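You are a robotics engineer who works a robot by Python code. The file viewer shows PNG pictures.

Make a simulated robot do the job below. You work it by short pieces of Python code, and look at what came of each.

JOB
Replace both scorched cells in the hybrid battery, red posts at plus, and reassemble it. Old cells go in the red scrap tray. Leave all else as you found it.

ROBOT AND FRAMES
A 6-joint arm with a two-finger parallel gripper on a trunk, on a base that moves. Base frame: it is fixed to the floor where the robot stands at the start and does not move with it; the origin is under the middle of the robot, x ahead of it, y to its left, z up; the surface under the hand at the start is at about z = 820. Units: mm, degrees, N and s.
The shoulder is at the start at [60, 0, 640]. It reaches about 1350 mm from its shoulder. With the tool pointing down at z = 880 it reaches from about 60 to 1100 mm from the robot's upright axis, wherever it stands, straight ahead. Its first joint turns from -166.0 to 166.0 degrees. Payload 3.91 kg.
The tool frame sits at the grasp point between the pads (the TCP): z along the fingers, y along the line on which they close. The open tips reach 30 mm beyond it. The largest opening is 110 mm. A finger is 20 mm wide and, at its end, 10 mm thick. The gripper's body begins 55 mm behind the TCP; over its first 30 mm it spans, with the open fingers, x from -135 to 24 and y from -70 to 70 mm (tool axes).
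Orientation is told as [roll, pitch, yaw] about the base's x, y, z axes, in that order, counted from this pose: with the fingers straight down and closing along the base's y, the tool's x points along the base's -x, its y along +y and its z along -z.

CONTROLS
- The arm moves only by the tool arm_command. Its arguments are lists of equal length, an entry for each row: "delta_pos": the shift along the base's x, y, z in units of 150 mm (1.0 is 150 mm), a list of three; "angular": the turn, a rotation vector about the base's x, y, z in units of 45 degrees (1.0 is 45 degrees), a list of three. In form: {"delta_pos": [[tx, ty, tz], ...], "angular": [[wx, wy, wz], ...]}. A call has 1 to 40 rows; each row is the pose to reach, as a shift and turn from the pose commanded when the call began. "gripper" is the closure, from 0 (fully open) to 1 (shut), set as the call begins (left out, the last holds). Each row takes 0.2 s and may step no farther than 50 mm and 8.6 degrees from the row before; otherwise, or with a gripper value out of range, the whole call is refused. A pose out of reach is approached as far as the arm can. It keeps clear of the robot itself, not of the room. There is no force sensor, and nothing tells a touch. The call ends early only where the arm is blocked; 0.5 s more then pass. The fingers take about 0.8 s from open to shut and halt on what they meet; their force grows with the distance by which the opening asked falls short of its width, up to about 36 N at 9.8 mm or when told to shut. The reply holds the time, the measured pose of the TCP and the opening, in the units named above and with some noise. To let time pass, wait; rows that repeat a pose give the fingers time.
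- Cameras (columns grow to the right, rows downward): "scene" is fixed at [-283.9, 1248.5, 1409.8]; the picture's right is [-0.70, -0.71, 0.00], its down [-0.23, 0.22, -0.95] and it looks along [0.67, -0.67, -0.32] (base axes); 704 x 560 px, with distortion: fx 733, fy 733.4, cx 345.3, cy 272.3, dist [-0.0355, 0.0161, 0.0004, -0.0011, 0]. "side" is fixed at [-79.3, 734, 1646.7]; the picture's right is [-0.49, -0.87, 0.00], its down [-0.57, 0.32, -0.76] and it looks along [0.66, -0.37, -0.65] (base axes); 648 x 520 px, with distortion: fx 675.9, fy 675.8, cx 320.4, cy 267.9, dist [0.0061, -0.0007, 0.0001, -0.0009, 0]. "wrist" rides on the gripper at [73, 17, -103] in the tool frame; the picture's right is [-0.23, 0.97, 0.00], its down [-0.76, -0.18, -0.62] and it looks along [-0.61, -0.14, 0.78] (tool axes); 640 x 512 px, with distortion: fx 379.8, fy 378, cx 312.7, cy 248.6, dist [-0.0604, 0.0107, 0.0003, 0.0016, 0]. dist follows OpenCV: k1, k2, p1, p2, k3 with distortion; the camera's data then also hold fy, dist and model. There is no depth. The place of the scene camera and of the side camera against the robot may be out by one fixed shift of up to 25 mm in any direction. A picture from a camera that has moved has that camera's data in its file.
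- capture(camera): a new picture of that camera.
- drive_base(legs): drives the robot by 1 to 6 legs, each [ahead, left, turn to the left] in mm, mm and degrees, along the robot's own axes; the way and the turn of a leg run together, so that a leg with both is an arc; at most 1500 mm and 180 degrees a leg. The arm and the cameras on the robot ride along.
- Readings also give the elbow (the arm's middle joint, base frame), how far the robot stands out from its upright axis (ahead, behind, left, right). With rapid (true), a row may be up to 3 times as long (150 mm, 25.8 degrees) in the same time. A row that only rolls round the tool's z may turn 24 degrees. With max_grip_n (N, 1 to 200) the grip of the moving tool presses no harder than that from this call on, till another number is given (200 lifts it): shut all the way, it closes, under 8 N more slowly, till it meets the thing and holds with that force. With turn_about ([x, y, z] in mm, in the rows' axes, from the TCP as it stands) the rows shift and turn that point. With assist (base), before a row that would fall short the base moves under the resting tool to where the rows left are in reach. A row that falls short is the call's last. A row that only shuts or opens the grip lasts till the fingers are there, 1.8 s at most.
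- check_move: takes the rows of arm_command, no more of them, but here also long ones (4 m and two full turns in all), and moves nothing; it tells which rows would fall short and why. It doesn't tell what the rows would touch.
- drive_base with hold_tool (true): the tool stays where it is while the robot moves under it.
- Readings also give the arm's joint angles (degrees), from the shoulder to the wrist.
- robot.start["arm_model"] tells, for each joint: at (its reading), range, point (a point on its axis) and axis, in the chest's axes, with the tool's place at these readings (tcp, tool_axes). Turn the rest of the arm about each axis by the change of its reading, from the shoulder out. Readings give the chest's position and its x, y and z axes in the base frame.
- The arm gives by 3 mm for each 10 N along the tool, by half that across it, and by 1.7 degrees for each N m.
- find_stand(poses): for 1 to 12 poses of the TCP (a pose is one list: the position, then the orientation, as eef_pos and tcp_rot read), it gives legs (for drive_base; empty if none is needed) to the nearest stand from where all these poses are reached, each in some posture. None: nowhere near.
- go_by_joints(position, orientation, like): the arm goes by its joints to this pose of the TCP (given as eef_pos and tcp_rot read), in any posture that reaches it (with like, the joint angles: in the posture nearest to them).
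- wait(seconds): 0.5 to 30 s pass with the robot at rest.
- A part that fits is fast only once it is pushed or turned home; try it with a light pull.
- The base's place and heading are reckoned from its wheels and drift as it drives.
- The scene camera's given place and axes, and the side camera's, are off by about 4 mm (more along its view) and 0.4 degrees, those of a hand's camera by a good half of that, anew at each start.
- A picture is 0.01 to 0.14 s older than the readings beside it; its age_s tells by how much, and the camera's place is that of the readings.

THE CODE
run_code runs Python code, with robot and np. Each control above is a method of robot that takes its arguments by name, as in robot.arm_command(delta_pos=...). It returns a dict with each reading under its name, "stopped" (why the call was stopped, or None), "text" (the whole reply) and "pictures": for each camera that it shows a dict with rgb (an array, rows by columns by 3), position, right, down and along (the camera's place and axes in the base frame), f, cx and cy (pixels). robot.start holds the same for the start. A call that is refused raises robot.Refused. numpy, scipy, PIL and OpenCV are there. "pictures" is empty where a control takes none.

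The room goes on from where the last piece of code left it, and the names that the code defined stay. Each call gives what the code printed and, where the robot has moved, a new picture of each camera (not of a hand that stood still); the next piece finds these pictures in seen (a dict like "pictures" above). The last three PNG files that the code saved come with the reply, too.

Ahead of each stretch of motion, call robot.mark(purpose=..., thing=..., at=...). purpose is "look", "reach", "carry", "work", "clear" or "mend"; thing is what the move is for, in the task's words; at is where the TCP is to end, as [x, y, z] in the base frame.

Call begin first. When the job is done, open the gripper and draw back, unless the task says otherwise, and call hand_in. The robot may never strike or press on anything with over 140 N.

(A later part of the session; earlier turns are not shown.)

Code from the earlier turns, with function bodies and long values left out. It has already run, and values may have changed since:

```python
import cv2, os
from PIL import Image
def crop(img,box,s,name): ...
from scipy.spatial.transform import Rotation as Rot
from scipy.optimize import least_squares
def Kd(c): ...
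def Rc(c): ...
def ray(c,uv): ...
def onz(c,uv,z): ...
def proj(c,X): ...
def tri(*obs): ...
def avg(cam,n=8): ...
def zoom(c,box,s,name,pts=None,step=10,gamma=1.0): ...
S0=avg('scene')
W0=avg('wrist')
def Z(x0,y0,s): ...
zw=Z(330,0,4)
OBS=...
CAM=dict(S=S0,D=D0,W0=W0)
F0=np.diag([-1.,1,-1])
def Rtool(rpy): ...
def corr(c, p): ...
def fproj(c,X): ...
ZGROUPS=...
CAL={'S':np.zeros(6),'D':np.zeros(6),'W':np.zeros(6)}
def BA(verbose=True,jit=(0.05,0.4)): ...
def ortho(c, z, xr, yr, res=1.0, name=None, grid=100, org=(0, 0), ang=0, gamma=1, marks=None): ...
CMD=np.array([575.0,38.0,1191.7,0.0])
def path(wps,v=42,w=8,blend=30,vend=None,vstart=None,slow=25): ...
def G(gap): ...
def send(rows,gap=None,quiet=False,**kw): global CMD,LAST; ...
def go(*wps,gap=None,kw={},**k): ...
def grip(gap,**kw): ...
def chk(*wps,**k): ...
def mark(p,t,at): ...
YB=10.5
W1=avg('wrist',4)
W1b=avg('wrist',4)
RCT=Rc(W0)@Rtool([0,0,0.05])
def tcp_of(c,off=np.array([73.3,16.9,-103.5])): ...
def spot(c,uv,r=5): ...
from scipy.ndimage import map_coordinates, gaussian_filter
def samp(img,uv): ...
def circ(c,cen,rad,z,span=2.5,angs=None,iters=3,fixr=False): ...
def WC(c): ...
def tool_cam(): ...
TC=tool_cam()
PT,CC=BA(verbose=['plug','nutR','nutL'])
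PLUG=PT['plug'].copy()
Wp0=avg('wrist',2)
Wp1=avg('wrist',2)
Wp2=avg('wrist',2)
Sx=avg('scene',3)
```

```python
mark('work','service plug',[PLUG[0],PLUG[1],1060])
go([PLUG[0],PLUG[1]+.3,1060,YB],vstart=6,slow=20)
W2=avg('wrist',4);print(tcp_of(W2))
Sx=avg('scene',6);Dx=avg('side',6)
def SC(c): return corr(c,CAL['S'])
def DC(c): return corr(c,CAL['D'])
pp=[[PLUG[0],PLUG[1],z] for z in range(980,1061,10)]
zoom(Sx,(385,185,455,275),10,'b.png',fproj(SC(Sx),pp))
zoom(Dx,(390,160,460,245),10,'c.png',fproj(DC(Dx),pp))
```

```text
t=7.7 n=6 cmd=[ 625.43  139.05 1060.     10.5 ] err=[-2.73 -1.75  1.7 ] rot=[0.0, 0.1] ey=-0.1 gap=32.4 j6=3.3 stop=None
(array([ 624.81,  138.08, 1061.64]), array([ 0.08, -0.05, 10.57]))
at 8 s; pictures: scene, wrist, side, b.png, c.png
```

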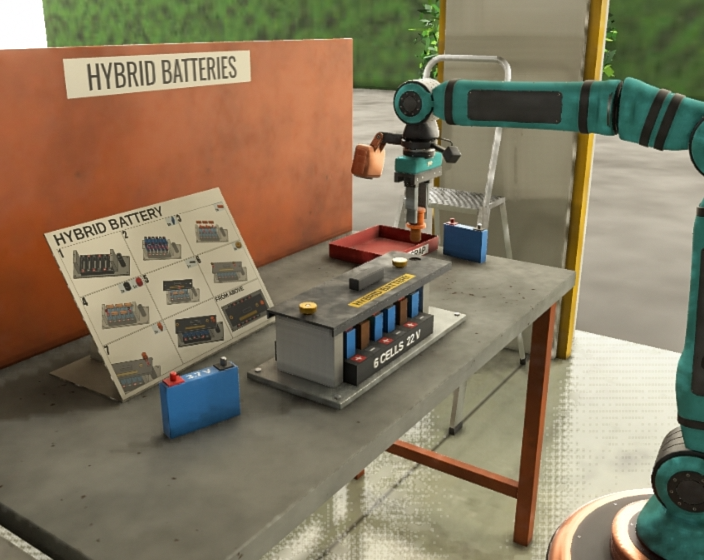

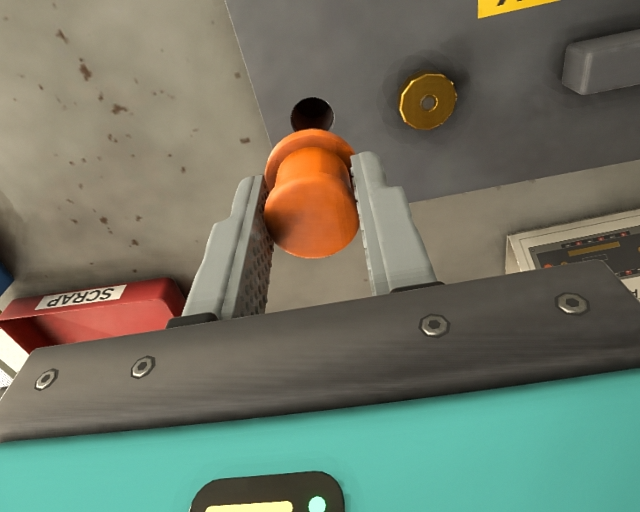

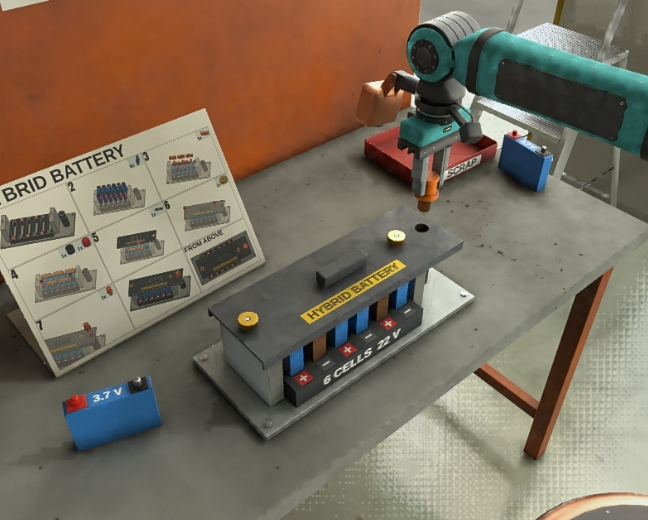

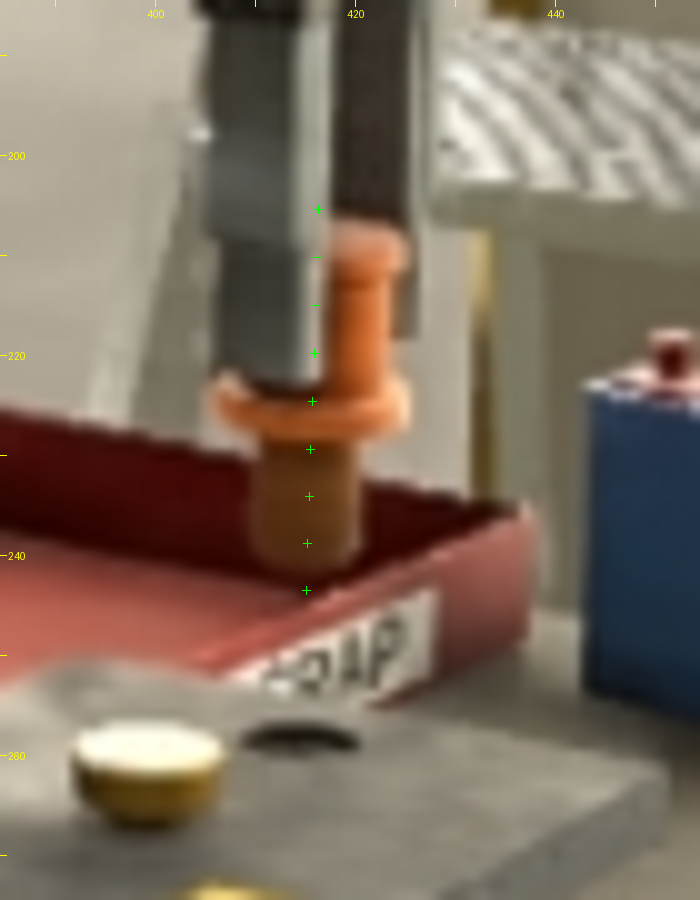

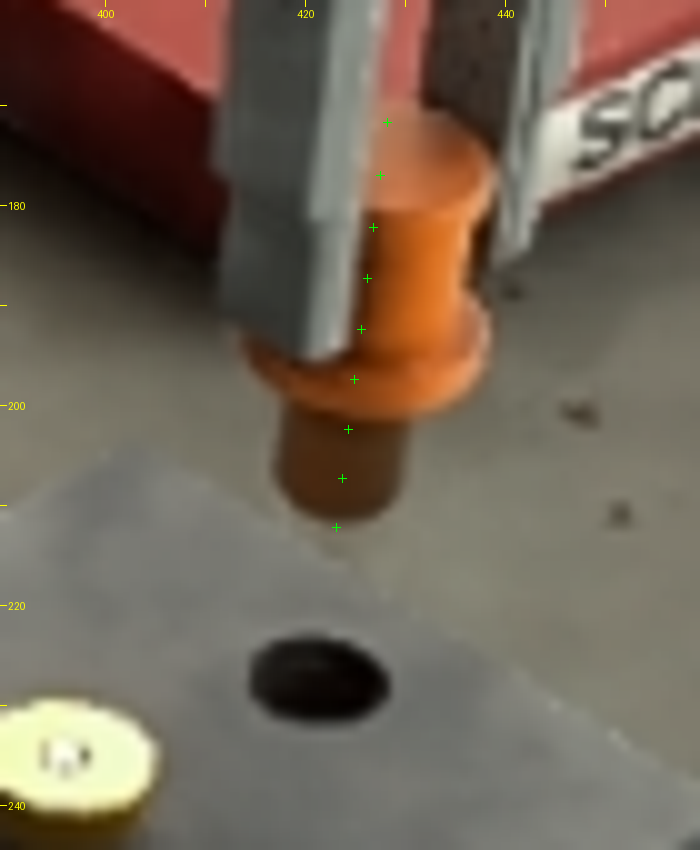

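```python
CAM['W2']=W2
ORG=(PT['nutR'][:2]+PT['nutL'][:2])/2;d=PT['nutL']-PT['nutR'];YB=float(np.degrees(np.arctan2(d[1],d[0]))-90);print(ORG,YB)
def B(u,v,z=0):
    c,s=np.cos(np.radians(YB)),np.sin(np.radians(YB));return np.array([ORG[0]+c*u-s*v,ORG[1]+s*u+c*v,z])
def UV(p):
    c,s=np.cos(np.radians(YB)),np.sin(np.radians(YB));d=np.array(p[:2])-ORG;return np.r_[c*d[0]+s*d[1],-s*d[0]+c*d[1],p[2:3]]
for k in PT:
    if not k.startswith(('spot','tip')): print(k,UV(PT[k]))
def rect(u0,u1,v0,v1): return np.array([[u0,v0],[u1,v0],[u1,v1],[u0,v1]],np.float32)
obst=[rect(-97,97,-275,195),rect(193,400,-680,-432),rect(218,480,-48,400),rect(483,600,-800,800),rect(30,160,-660,-620)]
best=[]
e=np.array([(a,b) for a in np.linspace(-69,69,8) for b in(-206,206)]+[(a,b) for b in np.linspace(-206,206,24) for a in(-69,69)])
def dist(Pn,r):
    du=np.maximum(np.maximum(r[0,0]-Pn[:,0],Pn[:,0]-r[2,0]),0);dv=np.maximum(np.maximum(r[0,1]-Pn[:,1],Pn[:,1]-r[2,1]),0);return np.hypot(du,dv).min()
for a in range(-90,1,10):
    R=Rot.from_euler('z',a,degrees=True).as_matrix()[:2,:2];bb=(0,)
    for u in range(150,350,5):
        for v in range(-380,-200,5):
            Pn=e@R.T+[u,v];m=min(dist(Pn,r) for r in obst)
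            if m>bb[0]: bb=(m,a,u,v)
    print(bb)
ortho(CC['D'],820,(-250,520),(-750,500),1.0,'a.png',org=ORG,ang=YB)
```

```text
[586.45 347.57] 10.50270470337989
plug [   0.26 -212.42  984.79]
nutR [  -0.   -150.01  962.6 ]
nutL [  0.   150.01 962.5 ]
cFL [-70.87 175.44 947.67]
cFR [ -69.66 -239.54  947.48]
cBL [ 67.88 175.49 947.57]
lLB [-32.21  79.77 947.89]
lLF [-53.53  79.95 947.57]
lRB [ -32.08 -120.28  948.29]
lRF [ -53.25 -121.51  947.62]
m1 [-75.67 110.12 870.13]
m2 [-74.98  65.9  870.06]
m3 [-75.23  21.95 870.19]
m4 [-75.19 -21.84 870.09]
m5 [-75.18 -66.48 870.18]
m6 [ -75.18 -110.37  870.07]
bBL [ 85.56 186.03 834.12]
bFL [-85.81 185.75 833.99]
bFR [ -83.23 -248.07  833.83]
tFL [ 195.44 -437.53  858.8 ]
tFR [ 186.31 -669.72  858.79]
tBL [ 387.83 -445.41  858.76]
Ared [ 65.09 393.68 919.2 ]
Ablk [ 39.44 313.52 919.21]
Abot1 [ 58.12 415.41 819.21]
Abot2 [ 22.71 301.05 819.21]
Atop1 [ 56.6  414.97 905.83]
Atop2 [ 20.32 302.73 905.79]
Bred [ 134.91 -649.3   919.18]
Bblk [  52.62 -640.37  919.21]
Bbot [  37.47 -630.16  819.2 ]
Btop [  38.13 -626.11  905.85]
cBR [  70.01 -239.37  947.83]
(np.float64(8.0), -90, 150, -355)
(np.float64(17.67366043852592), -80, 250, -335)
(np.float64(22.705083623151708), -70, 195, -335)
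(np.float64(23.61005857669731), -60, 160, -345)
(np.float64(22.561371217319653), -50, 150, -350)
(np.float64(19.15591057888684), -40, 210, -275)
(np.float64(13.93517272399211), -30, 150, -345)
(np.float64(4.817982214972444), -20, 165, -295)
(0,)
(0,)
at 8 s; pictures: a.png
```

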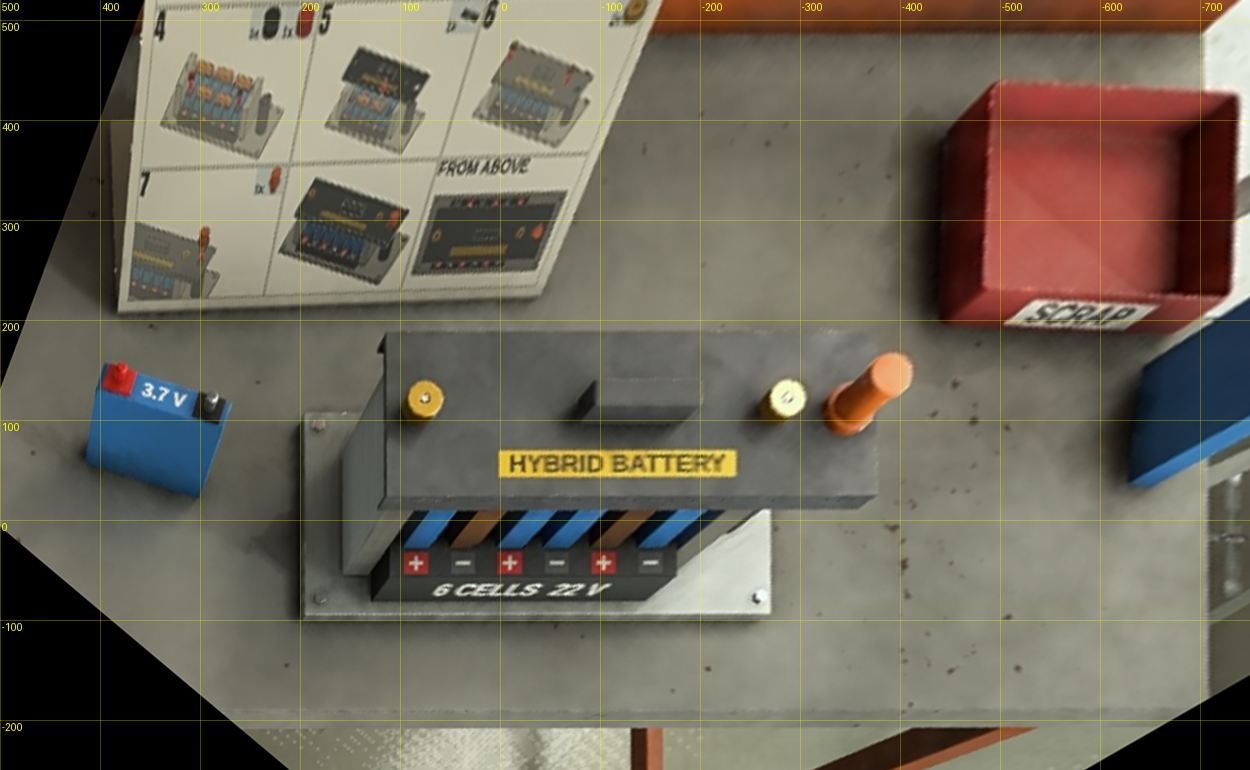

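```python
def W4(u,v,z,dy=0): return np.r_[B(u,v,z),YB+dy]
PARK={'plug':W4(100,-450,891.5)}
mark('carry','service plug',PARK['plug'])
go(W4(30,-285,1062),W4(100,-450,985),PARK['plug'],blend=[40,50],vend=6,slow=8)
Wq=avg('wrist',4);print(tcp_of(Wq))
Sx=avg('scene',6);Dx=avg('side',6)
pp=[B(100,-450,z) for z in range(820,891,10)]
c=fproj(SC(Sx),pp[3])[0];zoom(Sx,(c[0]-35,c[1]-40,c[0]+35,c[1]+35),10,'b.png',fproj(SC(Sx),pp))
c=fproj(DC(Dx),pp[3])[0];zoom(Dx,(c[0]-35,c[1]-40,c[0]+35,c[1]+35),10,'c.png',fproj(DC(Dx),pp))
```

```text
t=10.4 n=12 cmd=[766.8  -76.67 891.5   10.5 ] err=[-2.9  -0.93  1.  ] rot=[0.0, 0.0] ey=-0.1 gap=32.4 j6=-16.9 stop=None
(array([765.25, -77.71, 892.14]), array([ 0.09, -0.13, 10.54]))
at 10 s; pictures: scene, wrist, side, b.png, c.png
```

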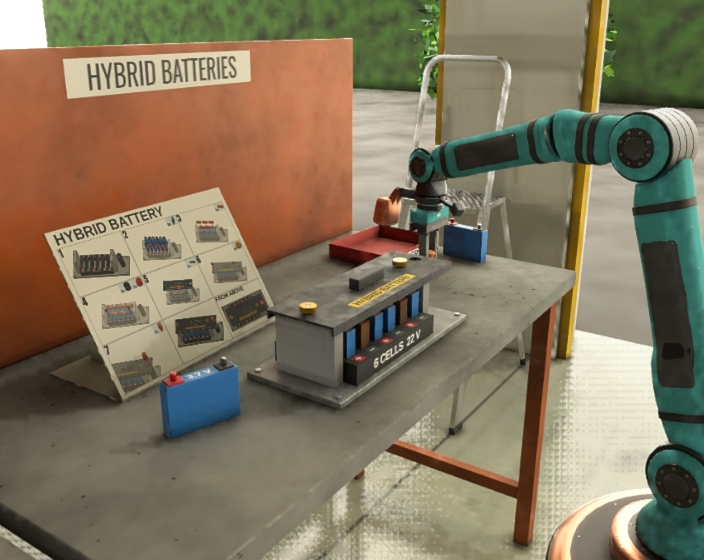

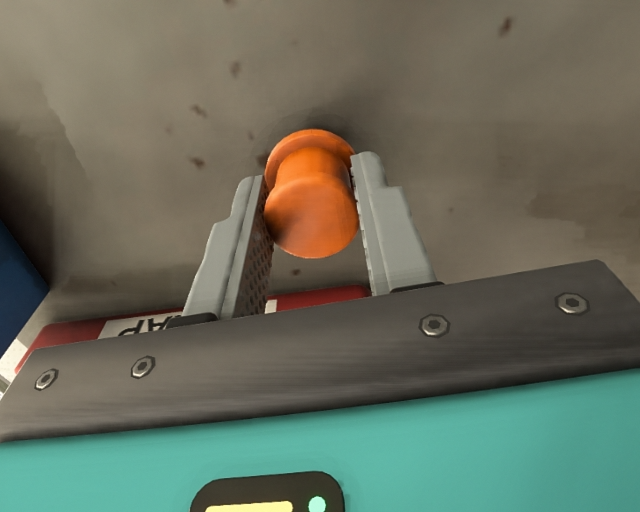

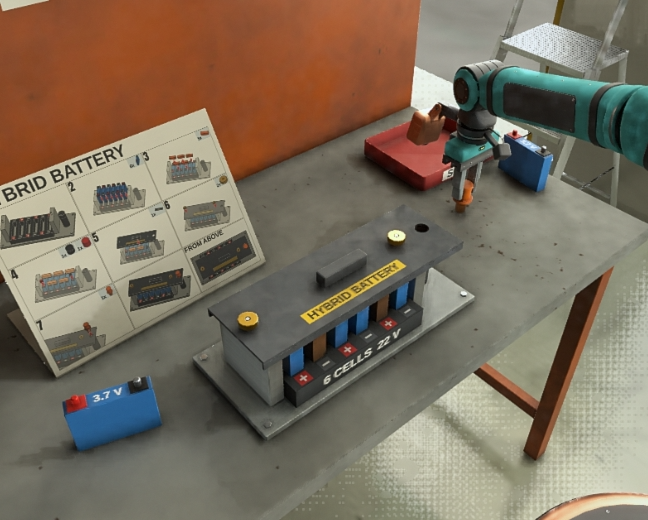

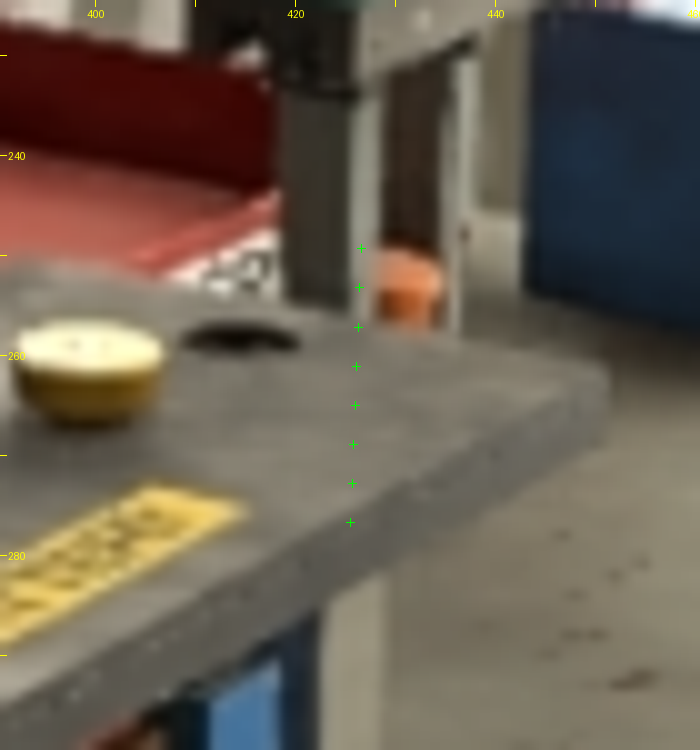

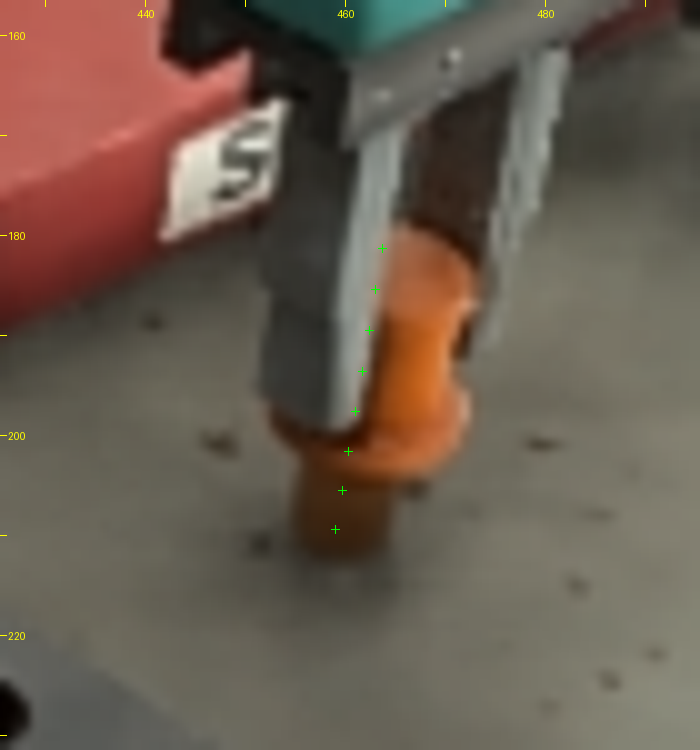

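```python
CAM['W3']=Wq
def addspots(w,names=None,r=6,maxd=6):
    c=WC(CAM[w]);out={}
    for k in PT:
        if k.startswith('spot') and (names is None or k in names):
            uv=fproj(c,PT[k])[0]
            if r+3<uv[0]<640-r-3 and r+3<uv[1]<260:
                try: s=spot(CAM[w],uv,r)
                except Exception: continue
                out[k]=(np.round(uv,1),np.round(np.array(s)-uv,1))
                if np.linalg.norm(np.array(s)-uv)<maxd: OBS[k][w]=s
    print(w,out)
addspots('W2',['spot1','spot2','spot3','spot4','spot7','spot8','spot10','spot11'])
c=WC(Wq);pp=fproj(c,[PT[k] for k in PT if k.startswith('spot')]);print(pp)
zoom(Wq,(150,0,550,300),3,'a.png',pp)
for w in(Wp0,Wp1,Wp2,W2,Wq):
    t=dict(TC);t['rgb']=w['rgb']
    print(circ(t,(0,0),17,5.5,angs=range(120,241,4),fixr=True),circ(t,(0,0),20,38,angs=range(-50,51,4),fixr=True))
```

```text
W2 {'spot1': (array([104.3, 218.7]), array([-0.9,  1.2])), 'spot2': (array([135.3, 240.8]), array([-0.9,  1.4])), 'spot3': (array([138.8, 216.5]), array([-0.8,  1.4])), 'spot4': (array([245.8, 138.8]), array([-0.9,  1.6])), 'spot7': (array([183.7, 167.7]), array([-0.9,  1.5])), 'spot8': (array([118.6, 107.2]), array([-1.7,  1.5])), 'spot10': (array([ 75.2, 219.6]), array([-0.8,  1.3])), 'spot11': (array([238.6,  73. ]), array([-1.2,  1.8]))}
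[[ 267.08  158.91]
 [ 319.35  211.19]
 [ 348.1   153.79]
 [ 702.26  -59.32]
 [ 679.52   47.64]
 [ 508.51   23.18]
 [ 415.03 -194.24]
 [ 199.31  161.17]
 [ 892.98 -392.2 ]]
(array([1.05, 0.29, 5.5 ]), 17, 0.12022482092421427) (array([ 1.51,  0.68, 38.  ]), 20, 0.06468086693571173)
(array([1.41, 0.02, 5.5 ]), 17, 0.12613441164302586) (array([ 1.69,  0.41, 38.  ]), 20, 0.0903849285452285)
(array([ 1.33, -0.11,  5.5 ]), 17, 0.11133311399851564) (array([ 1.46,  0.44, 38.  ]), 20, 0.09061330079277852)
(array([ 1.35, -0.19,  5.5 ]), 17, 0.11055137474496135) (array([ 0.99,  0.57, 38.  ]), 20, 0.13254646431227002)
(array([ 1.29, -0.09,  5.5 ]), 17, 0.136803262988888) (array([ 0.93,  0.5 , 38.  ]), 20, 0.12068491009442717)
at 10 s; pictures: a.png
```

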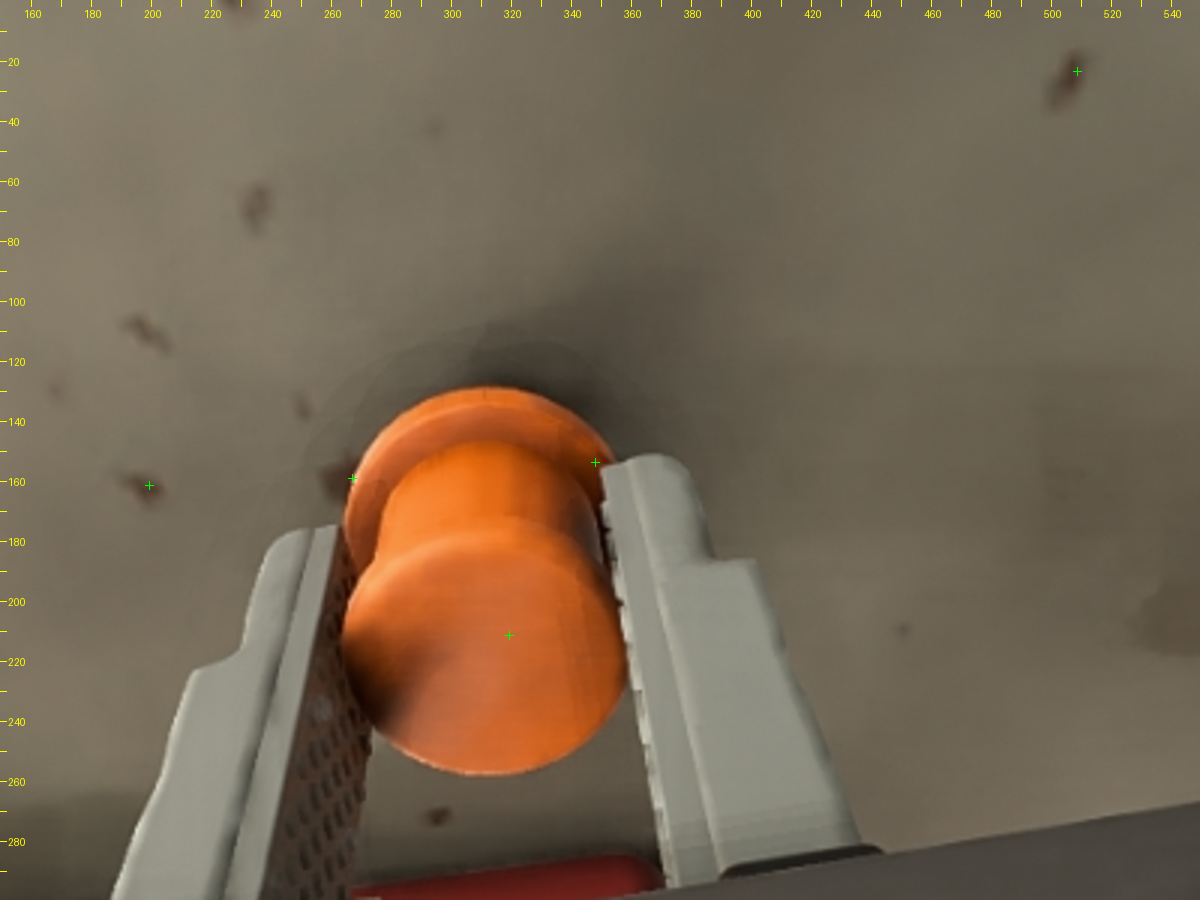

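```python
PARK['plug'][2]=889.5
mark('carry','service plug',PARK['plug'])
go(PARK['plug'])
mark('clear','service plug',W4(100,-450,960))
grip(52)
Wr=avg('wrist',3);PARKPIC={'plug':Wr}
t=dict(TC);t['rgb']=Wr['rgb'];print(circ(t,(0,0),17,5.5,angs=range(120,241,4),fixr=True),circ(t,(0,0),20,38,angs=range(-50,51,4),fixr=True))
mark('reach','right cover nut',W4(0,-150,980))
go(W4(100,-450,1000),W4(0,-150,1035,-60),W4(0,-150,1010,-70),blend=[50,25])
W4_=avg('wrist',4);CAM['W4']=W4_;print(tcp_of(W4_))
zoom(W4_,(120,0,520,300),3,'a.png',fproj(WC(W4_),[PT['nutR'],B(0,-212.4,948)]))
```

```text
t=10.8 n=1 cmd=[766.8  -76.67 889.5   10.5 ] err=[-2.4  -0.93  2.9 ] rot=[0.1, 0.0] ey=-0.0 gap=32.4 j6=-16.9 stop=None
t=12.2 n=1 cmd=[766.8  -76.67 889.5   10.5 ] err=[-2.5  -0.23 -0.1 ] rot=[0.1, 0.0] ey=-0.0 gap=52.6 j6=-16.9 stop=None
(array([-3.33, -0.39,  5.5 ]), 17, 0.05769490392584942) (array([-1.3 ,  0.18, 38.  ]), 20, 0.057049965705875394)
t=15.8 n=12 cmd=[ 613.79  200.08 1010.    -59.5 ] err=[-1.59 -0.18  1.5 ] rot=[-0.3, 0.1] ey=0.2 gap=52.6 j6=79.1 stop=None
(array([ 613.54,  198.46, 1010.98]), array([ -0.19,   0.06, -59.3 ]))
at 16 s; pictures: scene, wrist, side, a.png
```

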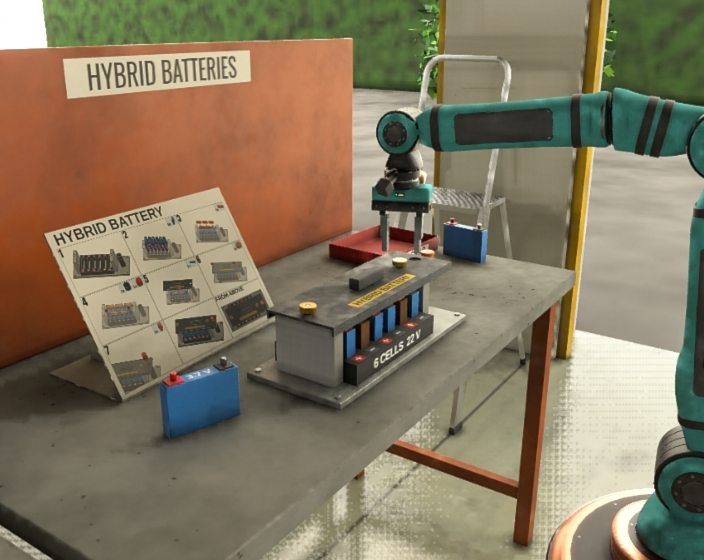

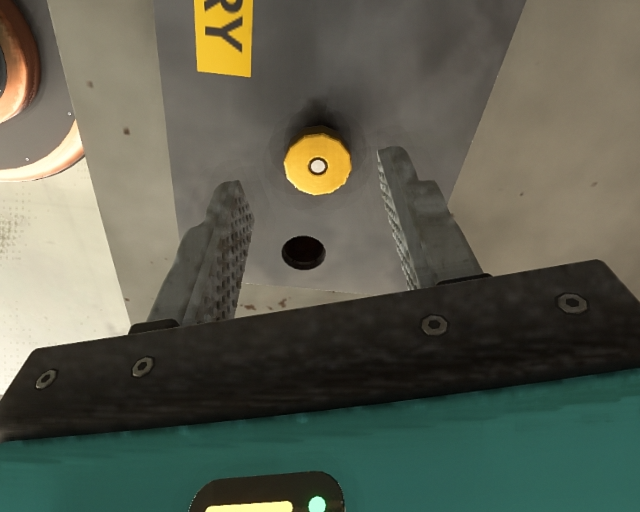

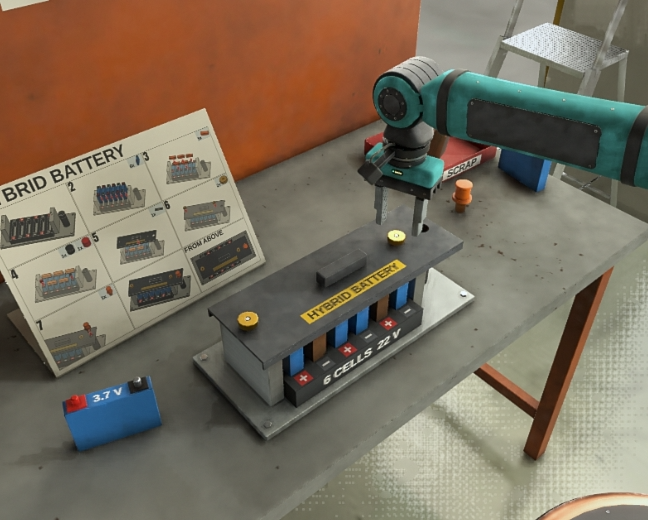

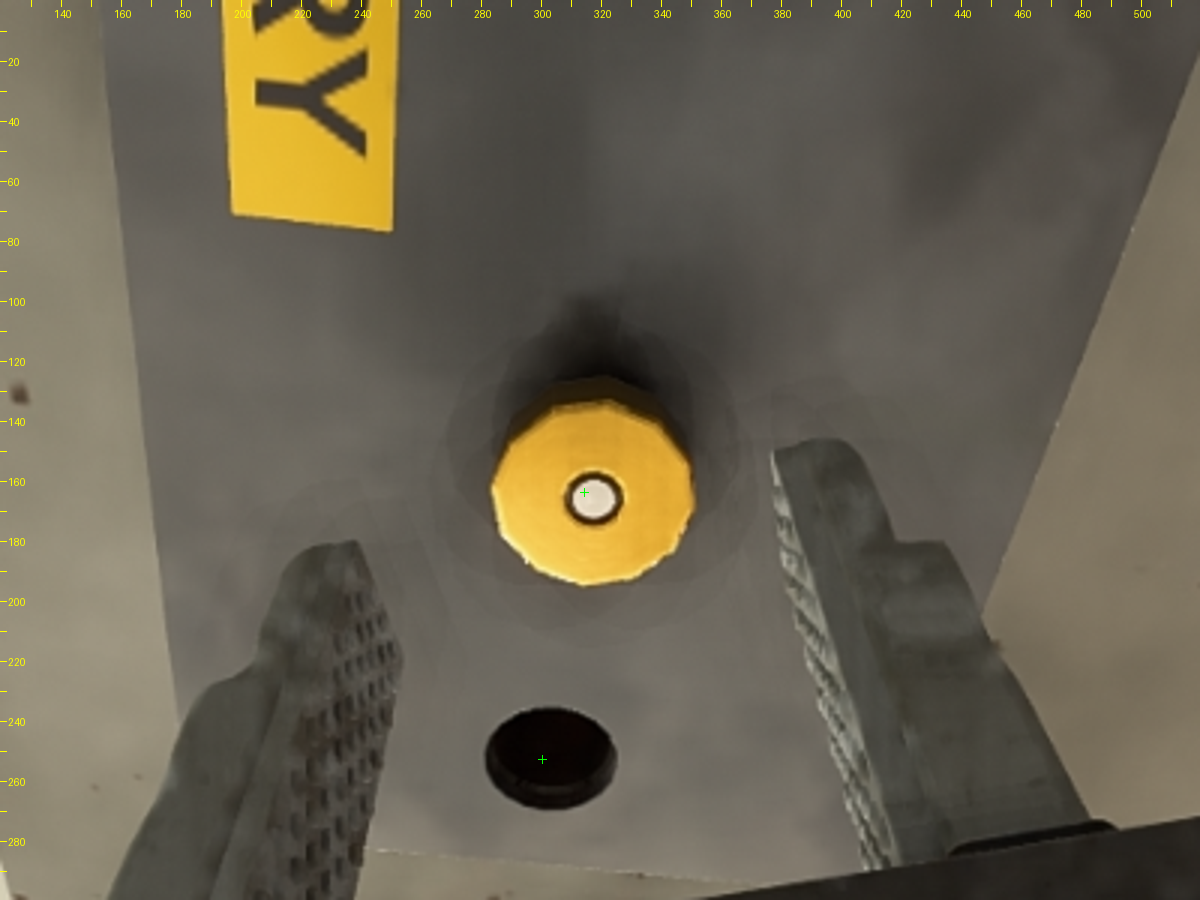

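```python
zq=Z(120,0,3)
OBS['nutR']['W4']=zq(594,498.5);OBS['lRB']['W4']=zq(392.5,232);OBS['lRF']['W4']=zq(232,213.5)
OBS.pop('plug');OBS['hole']={}
for w in('W2','W4'):
    c=WC(CAM[w]);X,rad,e=circ(c,B(0,-212.4),12,948,angs=range(0,360,6) if w=='W4' else range(80,301,5));print(w,X,rad,e);OBS['hole'][w]=tuple(fproj(c,X)[0])
OBS['hole']['D']=Z(390,160,10)(319,680);ZGROUPS[2].append('hole')
c=WC(W2);X,rad,e=circ(c,PT['nutR'],14.6,962.6,1.5);OBS['nutR']['W2']=tuple(fproj(c,X)[0])
OBS['spot7']['W3']=spot(Wq,(506,25),12);OBS['spot10']['W3']=spot(Wq,(197,162),9)
PT,CC=BA(verbose=['nutR','nutL','hole','lRB','lRF','spot7','spot10'],jit=(0.1,1.3))
INFO={'W0':([575,38,1191.7],[575.3,38.2,1191.1]),'W1':([625,138,1045],[624.9,134.5,1047]),'W2':([625.43,139.05,1060],[622.7,137.3,1061.7]),'W3':([766.8,-76.67,891.5],[763.9,-77.6,892.5]),'W4':([613.79,200.08,1010],[612.2,199.9,1011.5])}
for w,(cm,ee) in INFO.items():
    t=tcp_of(corr(CC[w],-CAL['W']))[0];print(w,'post-cmd',t-cm,'post-eef',t-ee,'post-cam',t-tcp_of(CAM[w])[0])
def poly_phase(c,cen,z,rad=14.6,n=12):
    A=np.radians(np.arange(0,360,2.));E=[]
    for a in A:
        rr=rad+np.linspace(-1.2,1.2,49);d=np.array([np.cos(a),np.sin(a)])
        s=samp(c['rgb'],fproj(c,np.c_[cen[:2]+rr[:,None]*d,np.full(49,z)]))
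        g=np.linalg.norm(np.gradient(gaussian_filter(s,(2,0)),axis=0),axis=1);E.append(rr[g.argmax()])
    E=np.array(E);E-=gaussian_filter(E,8,mode='wrap');E=np.clip(E,-.5,.5);f=(E*np.exp(1j*n*A)).mean()
    return np.degrees(np.angle(f))/n%(360/n),abs(f)*2
TC=tool_cam()
for w in('W1','W2','W4'):
    X,rad,e=circ(CC[w],PT['nutR'],14.6,PT['nutR'][2],1.5);print(w,X,rad,'vertex angle',poly_phase(CC[w],X,X[2],rad))
p=PT['nutR'];ortho(CC['W4'],p[2],(p[0]-25,p[0]+25),(p[1]-25,p[1]+25),.08,'a.png',grid=10)
```

```text
W2 [626.78 137.9  948.  ] 12.46620275782965 0.10896539563426977
W4 [626.75 139.01 948.  ] 12.455612357141877 0.07163462899566575
cost 15.963925845566813 CAL {'S': array([  0.35,  -0.07,  -0.02,   3.44,   3.24, -10.66]), 'D': array([  0.09,  -0.17,   0.03,  -3.99,   5.34, -11.82]), 'W': array([ 0.16, -0.05, -0.09,  0.3 , -0.52,  1.55])} sdW [0.15 0.13 0.15 0.87 0.93 1.34]
nutR [614.77 199.13 962.35] [0.94 0.97 1.34] {'S': [0.2, 0.1], 'D': [0.2, 0.1], 'W0': [0.1, 0.2], 'W1': [-0.1, -0.0], 'W4': [-0.1, -0.1], 'W2': [0.0, 0.1]}
nutL [559.98 494.65 962.29] [1.99 2.15 1.45] {'S': [-0.0, -0.1], 'D': [0.0, 0.0]}
lRB [578.01 222.56 947.9 ] [1.01 1.06 1.38] {'S': [-0.9, 0.3], 'D': [-0.1, -0.0], 'W0': [-0.2, -0.3], 'W1': [-0.0, 0.1], 'W4': [-0.1, -0.0]}
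lRF [556.32 218.49 947.66] [1.08 1.08 1.4 ] {'S': [0.1, -0.3], 'D': [-0.0, 0.4], 'W4': [0.0, 0.0]}
spot7 [716.72   4.18 818.73] [1.25 1.07 1.65] {'W0': [0.1, 0.0], 'W1': [-0.0, 0.1], 'W2': [-0.1, 0.0], 'W3': [0.0, -0.0]}
spot10 [ 772.52 -135.92  818.84] [1.53 1.5  1.74] {'W0': [0.1, -0.1], 'W1': [-0.0, -0.0], 'W2': [-0.0, 0.0], 'W3': [-0.0, 0.0]}
hole [626.27 138.18 947.58] [0.94 0.9  1.41] {'W2': [-0.0, -0.2], 'W4': [0.1, 0.1], 'D': [-0.2, 0.0]}
W0 post-cmd [0.44 0.28 0.09] post-eef [0.14 0.08 0.69] post-cam [ 0.42  0.32 -0.01]
W1 post-cmd [-0.03 -1.58  2.95] post-eef [0.07 1.92 0.95] post-cam [ 0.57 -0.61 -0.22]
W2 post-cmd [-1.16 -0.33  0.81] post-eef [ 1.57  1.42 -0.89] post-cam [-0.54  0.64 -0.83]
W3 post-cmd [-1.82 -0.94  1.07] post-eef [ 1.08 -0.01  0.07] post-cam [-0.28  0.1   0.43]
W4 post-cmd [-0.64 -1.65  1.24] post-eef [ 0.95 -1.47 -0.26] post-cam [-0.39 -0.03  0.26]
W1 [614.75 198.93 962.35] 14.58499521838003 vertex angle (np.float64(11.263607520818335), np.float64(0.16254474076134978))
W2 [614.74 199.08 962.35] 14.604039694009028 vertex angle (np.float64(10.209167682395671), np.float64(0.15565993317608598))
W4 [614.77 199.   962.35] 14.327216706338021 vertex angle (np.float64(10.27487570203317), np.float64(0.1702040551484771))
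at 16 s; pictures: a.png
```

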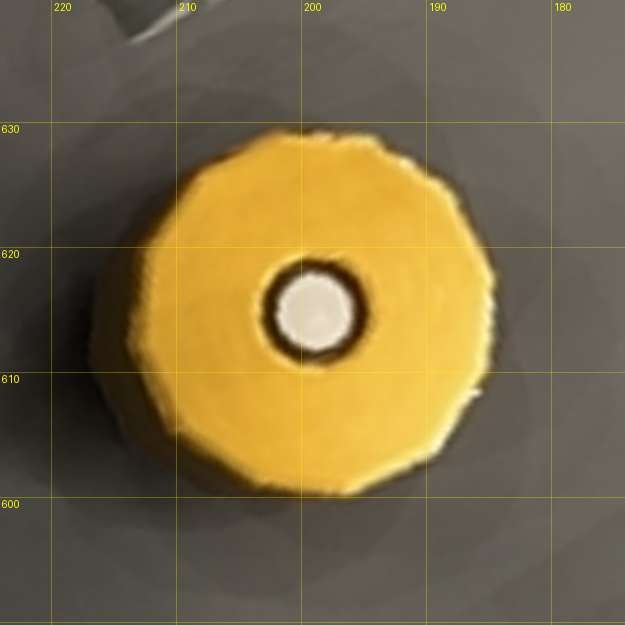

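```python
NR=np.array([615.3,200.5])
def wv(n=3):
    w=avg('wrist',n);w['cmd']=CMD.copy();w['eef']=np.array(LAST['eef_pos']);return w
def TT(w):
    t=dict(TC);t['rgb']=w['rgb'];return t
def strip(ws,name,box=(210,90,420,290),s=2):
    x0,y0,x1,y1=box
    Image.fromarray(np.hstack([w['rgb'][y0:y1,x0:x1] for w in ws])).resize(((x1-x0)*s*len(ws),(y1-y0)*s),Image.BICUBIC).save(name)
def roll(yaw,step=22,first=None,gap=None,**kw):
    y0=CMD[3];ys=[];sg=np.sign(yaw-y0)
    for f in (first or []): y0+=sg*f;ys.append(y0)
    n=int(np.ceil(abs(yaw-y0)/step));ys+=list(np.linspace(y0,yaw,n+1)[1:])
    return send([[*CMD[:3],y] for y in ys],gap,**kw)
mark('reach','right cover nut',[*NR,979])
go([*NR,992,-115],[*NR,979.3,-124.5],gap=42,blend=8)
a=wv();print(tcp_of(a),circ(TT(a),(0,0),14.5,18,1.5))
grip(0)
b=wv();print(tcp_of(b),circ(TT(b),(0,0),4.3,18,1.5))
mark('work','right cover nut',[*NR,979])
roll(-4.5,first=[5,10,15])
c=wv();print(tcp_of(c),circ(TT(c),(0,0),4.3,18,1.5))
strip([a,b,c],'a.png')
```

```text
t=18.1 n=9 cmd=[ 615.3  200.5  979.3 -124.5] err=[-1.9 -1.5  1.2] rot=[0.1, -0.4] ey=0.3 gap=42.6 j6=144.3 stop=None
(array([612.91, 200.34, 980.32]), array([   0.18,   -0.29, -124.3 ])) (array([ 0.48,  0.88, 18.  ]), np.float64(14.463106605246715), 0.17489893896265052)
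t=18.9 n=1 cmd=[ 615.3  200.5  979.3 -124.5] err=[-1.  -0.8 -0.3] rot=[0.0, -0.4] ey=0.3 gap=29.1 j6=144.2 stop=None
(array([616.07, 198.96, 980.33]), array([   0.23,   -0.31, -124.19])) (array([ 0.84, -0.71, 18.  ]), np.float64(3.5845801483153212), 0.1835529090957102)
t=21.1 n=8 cmd=[615.3 200.5 979.3  -4.5] err=[-1.  -0.8  0.2] rot=[-0.1, -0.2] ey=-0.1 gap=29.1 j6=24.5 stop=None
(array([614.65, 199.71, 979.31]), array([ 0.09, -0.18, -4.59])) (array([ 0.36,  0.19, 18.  ]), np.float64(3.5510797121114885), 0.1306328809537718)
at 21 s; pictures: scene, wrist, side, a.png
```

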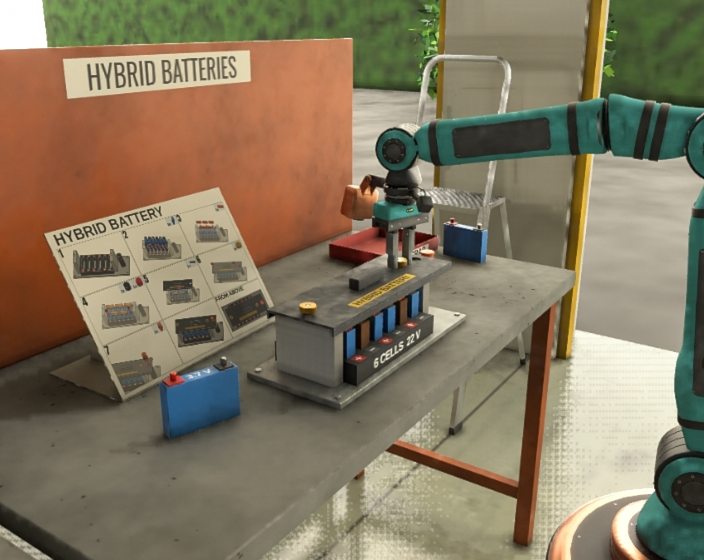

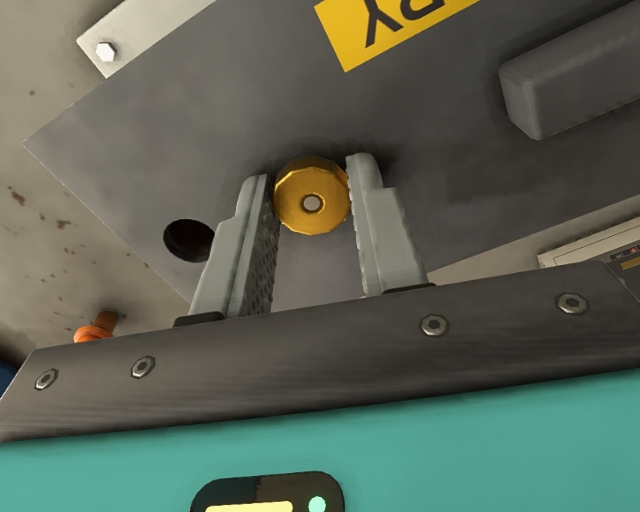

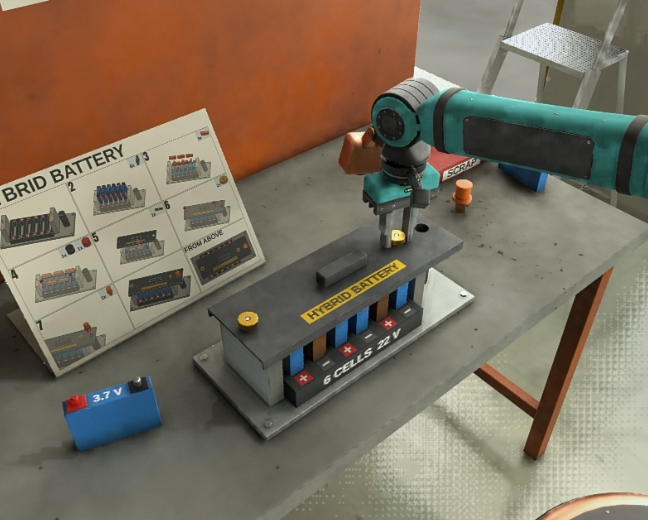

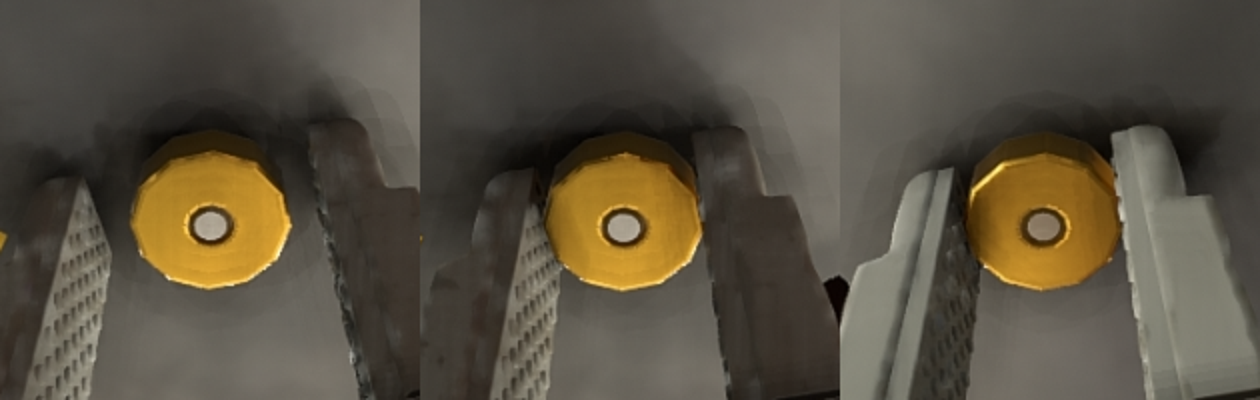

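```python
roll(185.5,first=[12])
d=wv(5);print(tcp_of(d),circ(TT(d),(0,0),14.5,18,1.5))
strip([a,b,c,d],'a.png',box=(270,145,355,245),s=4)
Sx=avg('scene',6);zoom(Sx,(380,235,425,280),14,'b.png');zoom(S0,(380,235,425,280),14,'c.png')
```

```text
t=23.7 n=10 cmd=[615.3 200.5 979.3 185.5] err=[-1.7 -2.4  2.2] rot=[-0.1, -0.2] ey=0.0 gap=29.1 j6=-165.7 stop=None
(array([614.37, 199.27, 980.6 ]), array([   0.11,   -0.1 , -174.57])) (array([ 0.48, -0.37, 18.  ]), np.float64(14.624916344656233), 0.21601230841189967)
at 24 s; pictures: scene, wrist, side, a.png, b.png, c.png
```

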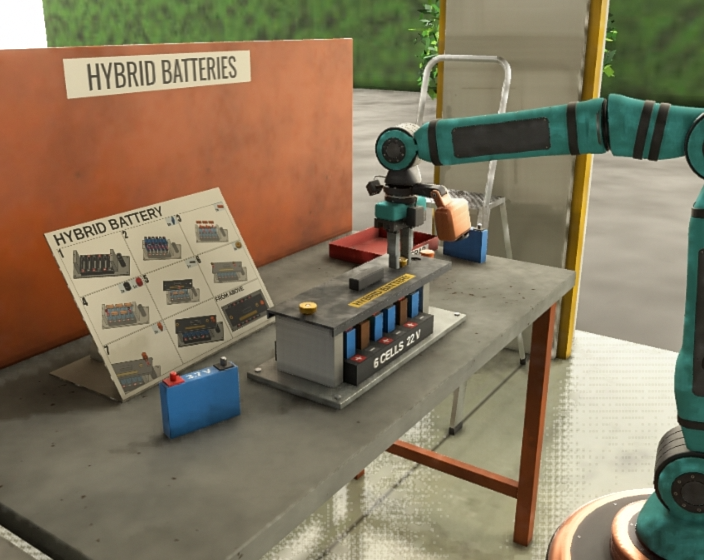

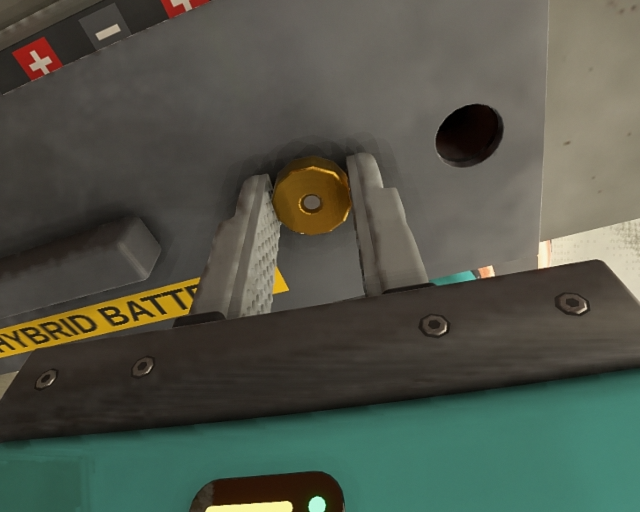

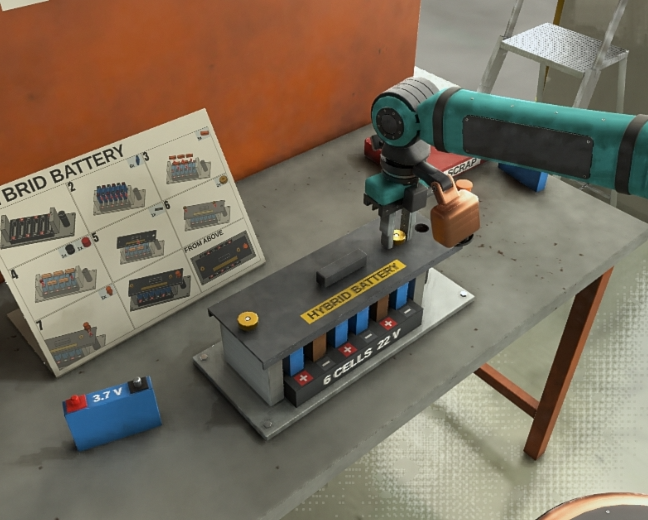

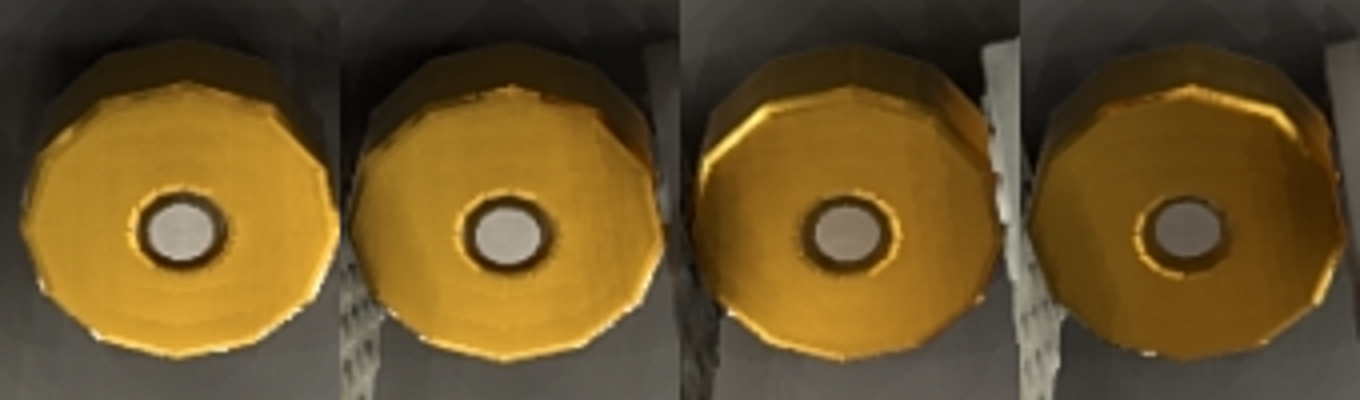

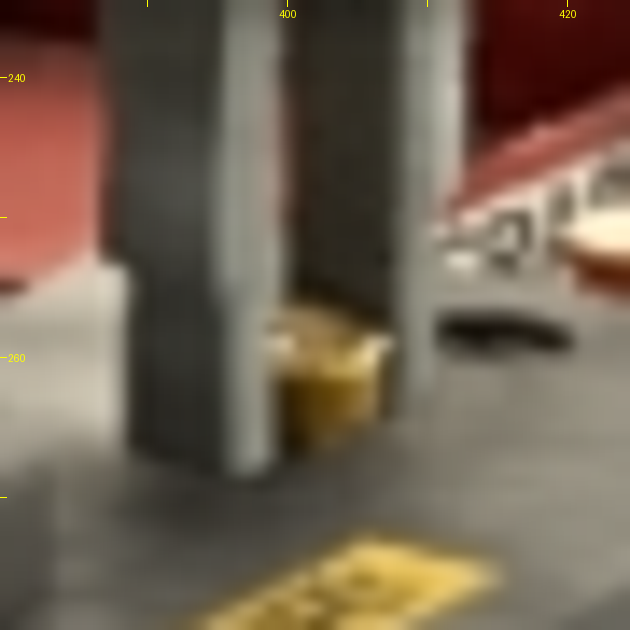

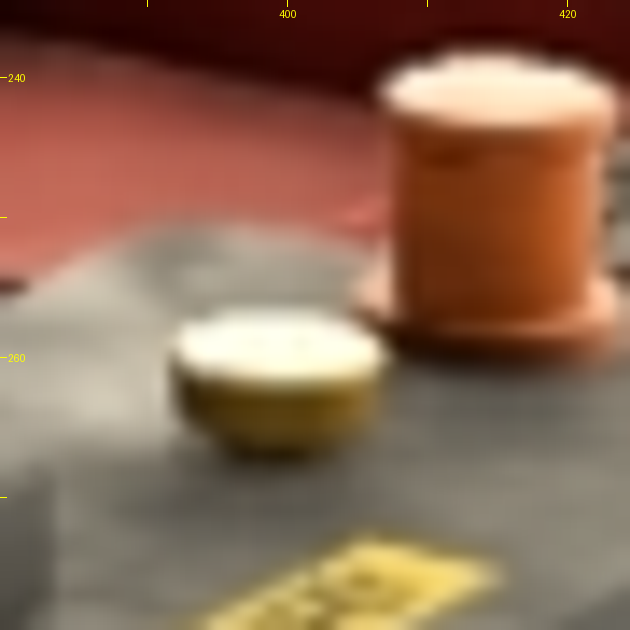

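```python
mark('work','right cover nut',[*NR,984])
go([*NR,984,185.5])
e=wv(5);print(tcp_of(e),circ(TT(e),(0,0),14.5,18,1.5))
strip([d,e],'a.png',box=(270,145,355,245),s=5)
def shift(w1,w2,box):
    x0,y0,x1,y1=box
    A=cv2.cvtColor(w1['rgb'],cv2.COLOR_RGB2GRAY).astype(np.float32);Bq=cv2.cvtColor(w2['rgb'],cv2.COLOR_RGB2GRAY).astype(np.float32)
    M=np.array([[1,0,x0],[0,1,y0]],np.float32)
    cc,M=cv2.findTransformECC(A[y0:y1,x0:x1],Bq,M,cv2.MOTION_TRANSLATION,(3,100,1e-5));return M[:,2]-[x0,y0],round(cc,3)
print(shift(d,e,(425,90,515,180)),shift(d,e,(20,290,160,335)))
```

```text
t=24.3 n=1 cmd=[615.3 200.5 984.  185.5] err=[-1.7 -2.4 -2.5] rot=[-0.1, -0.2] ey=0.1 gap=29.1 j6=-165.7 stop=None
(array([614.42, 199.26, 980.62]), array([   0.12,   -0.12, -174.5 ])) (array([ 0.46, -0.29, 18.  ]), np.float64(14.583056491387627), 0.2652515346366817)
(array([0.01, 0.26]), 1.0) (array([-0.4 , -0.32]), 0.996)
at 24 s; pictures: scene, wrist, side, a.png
```

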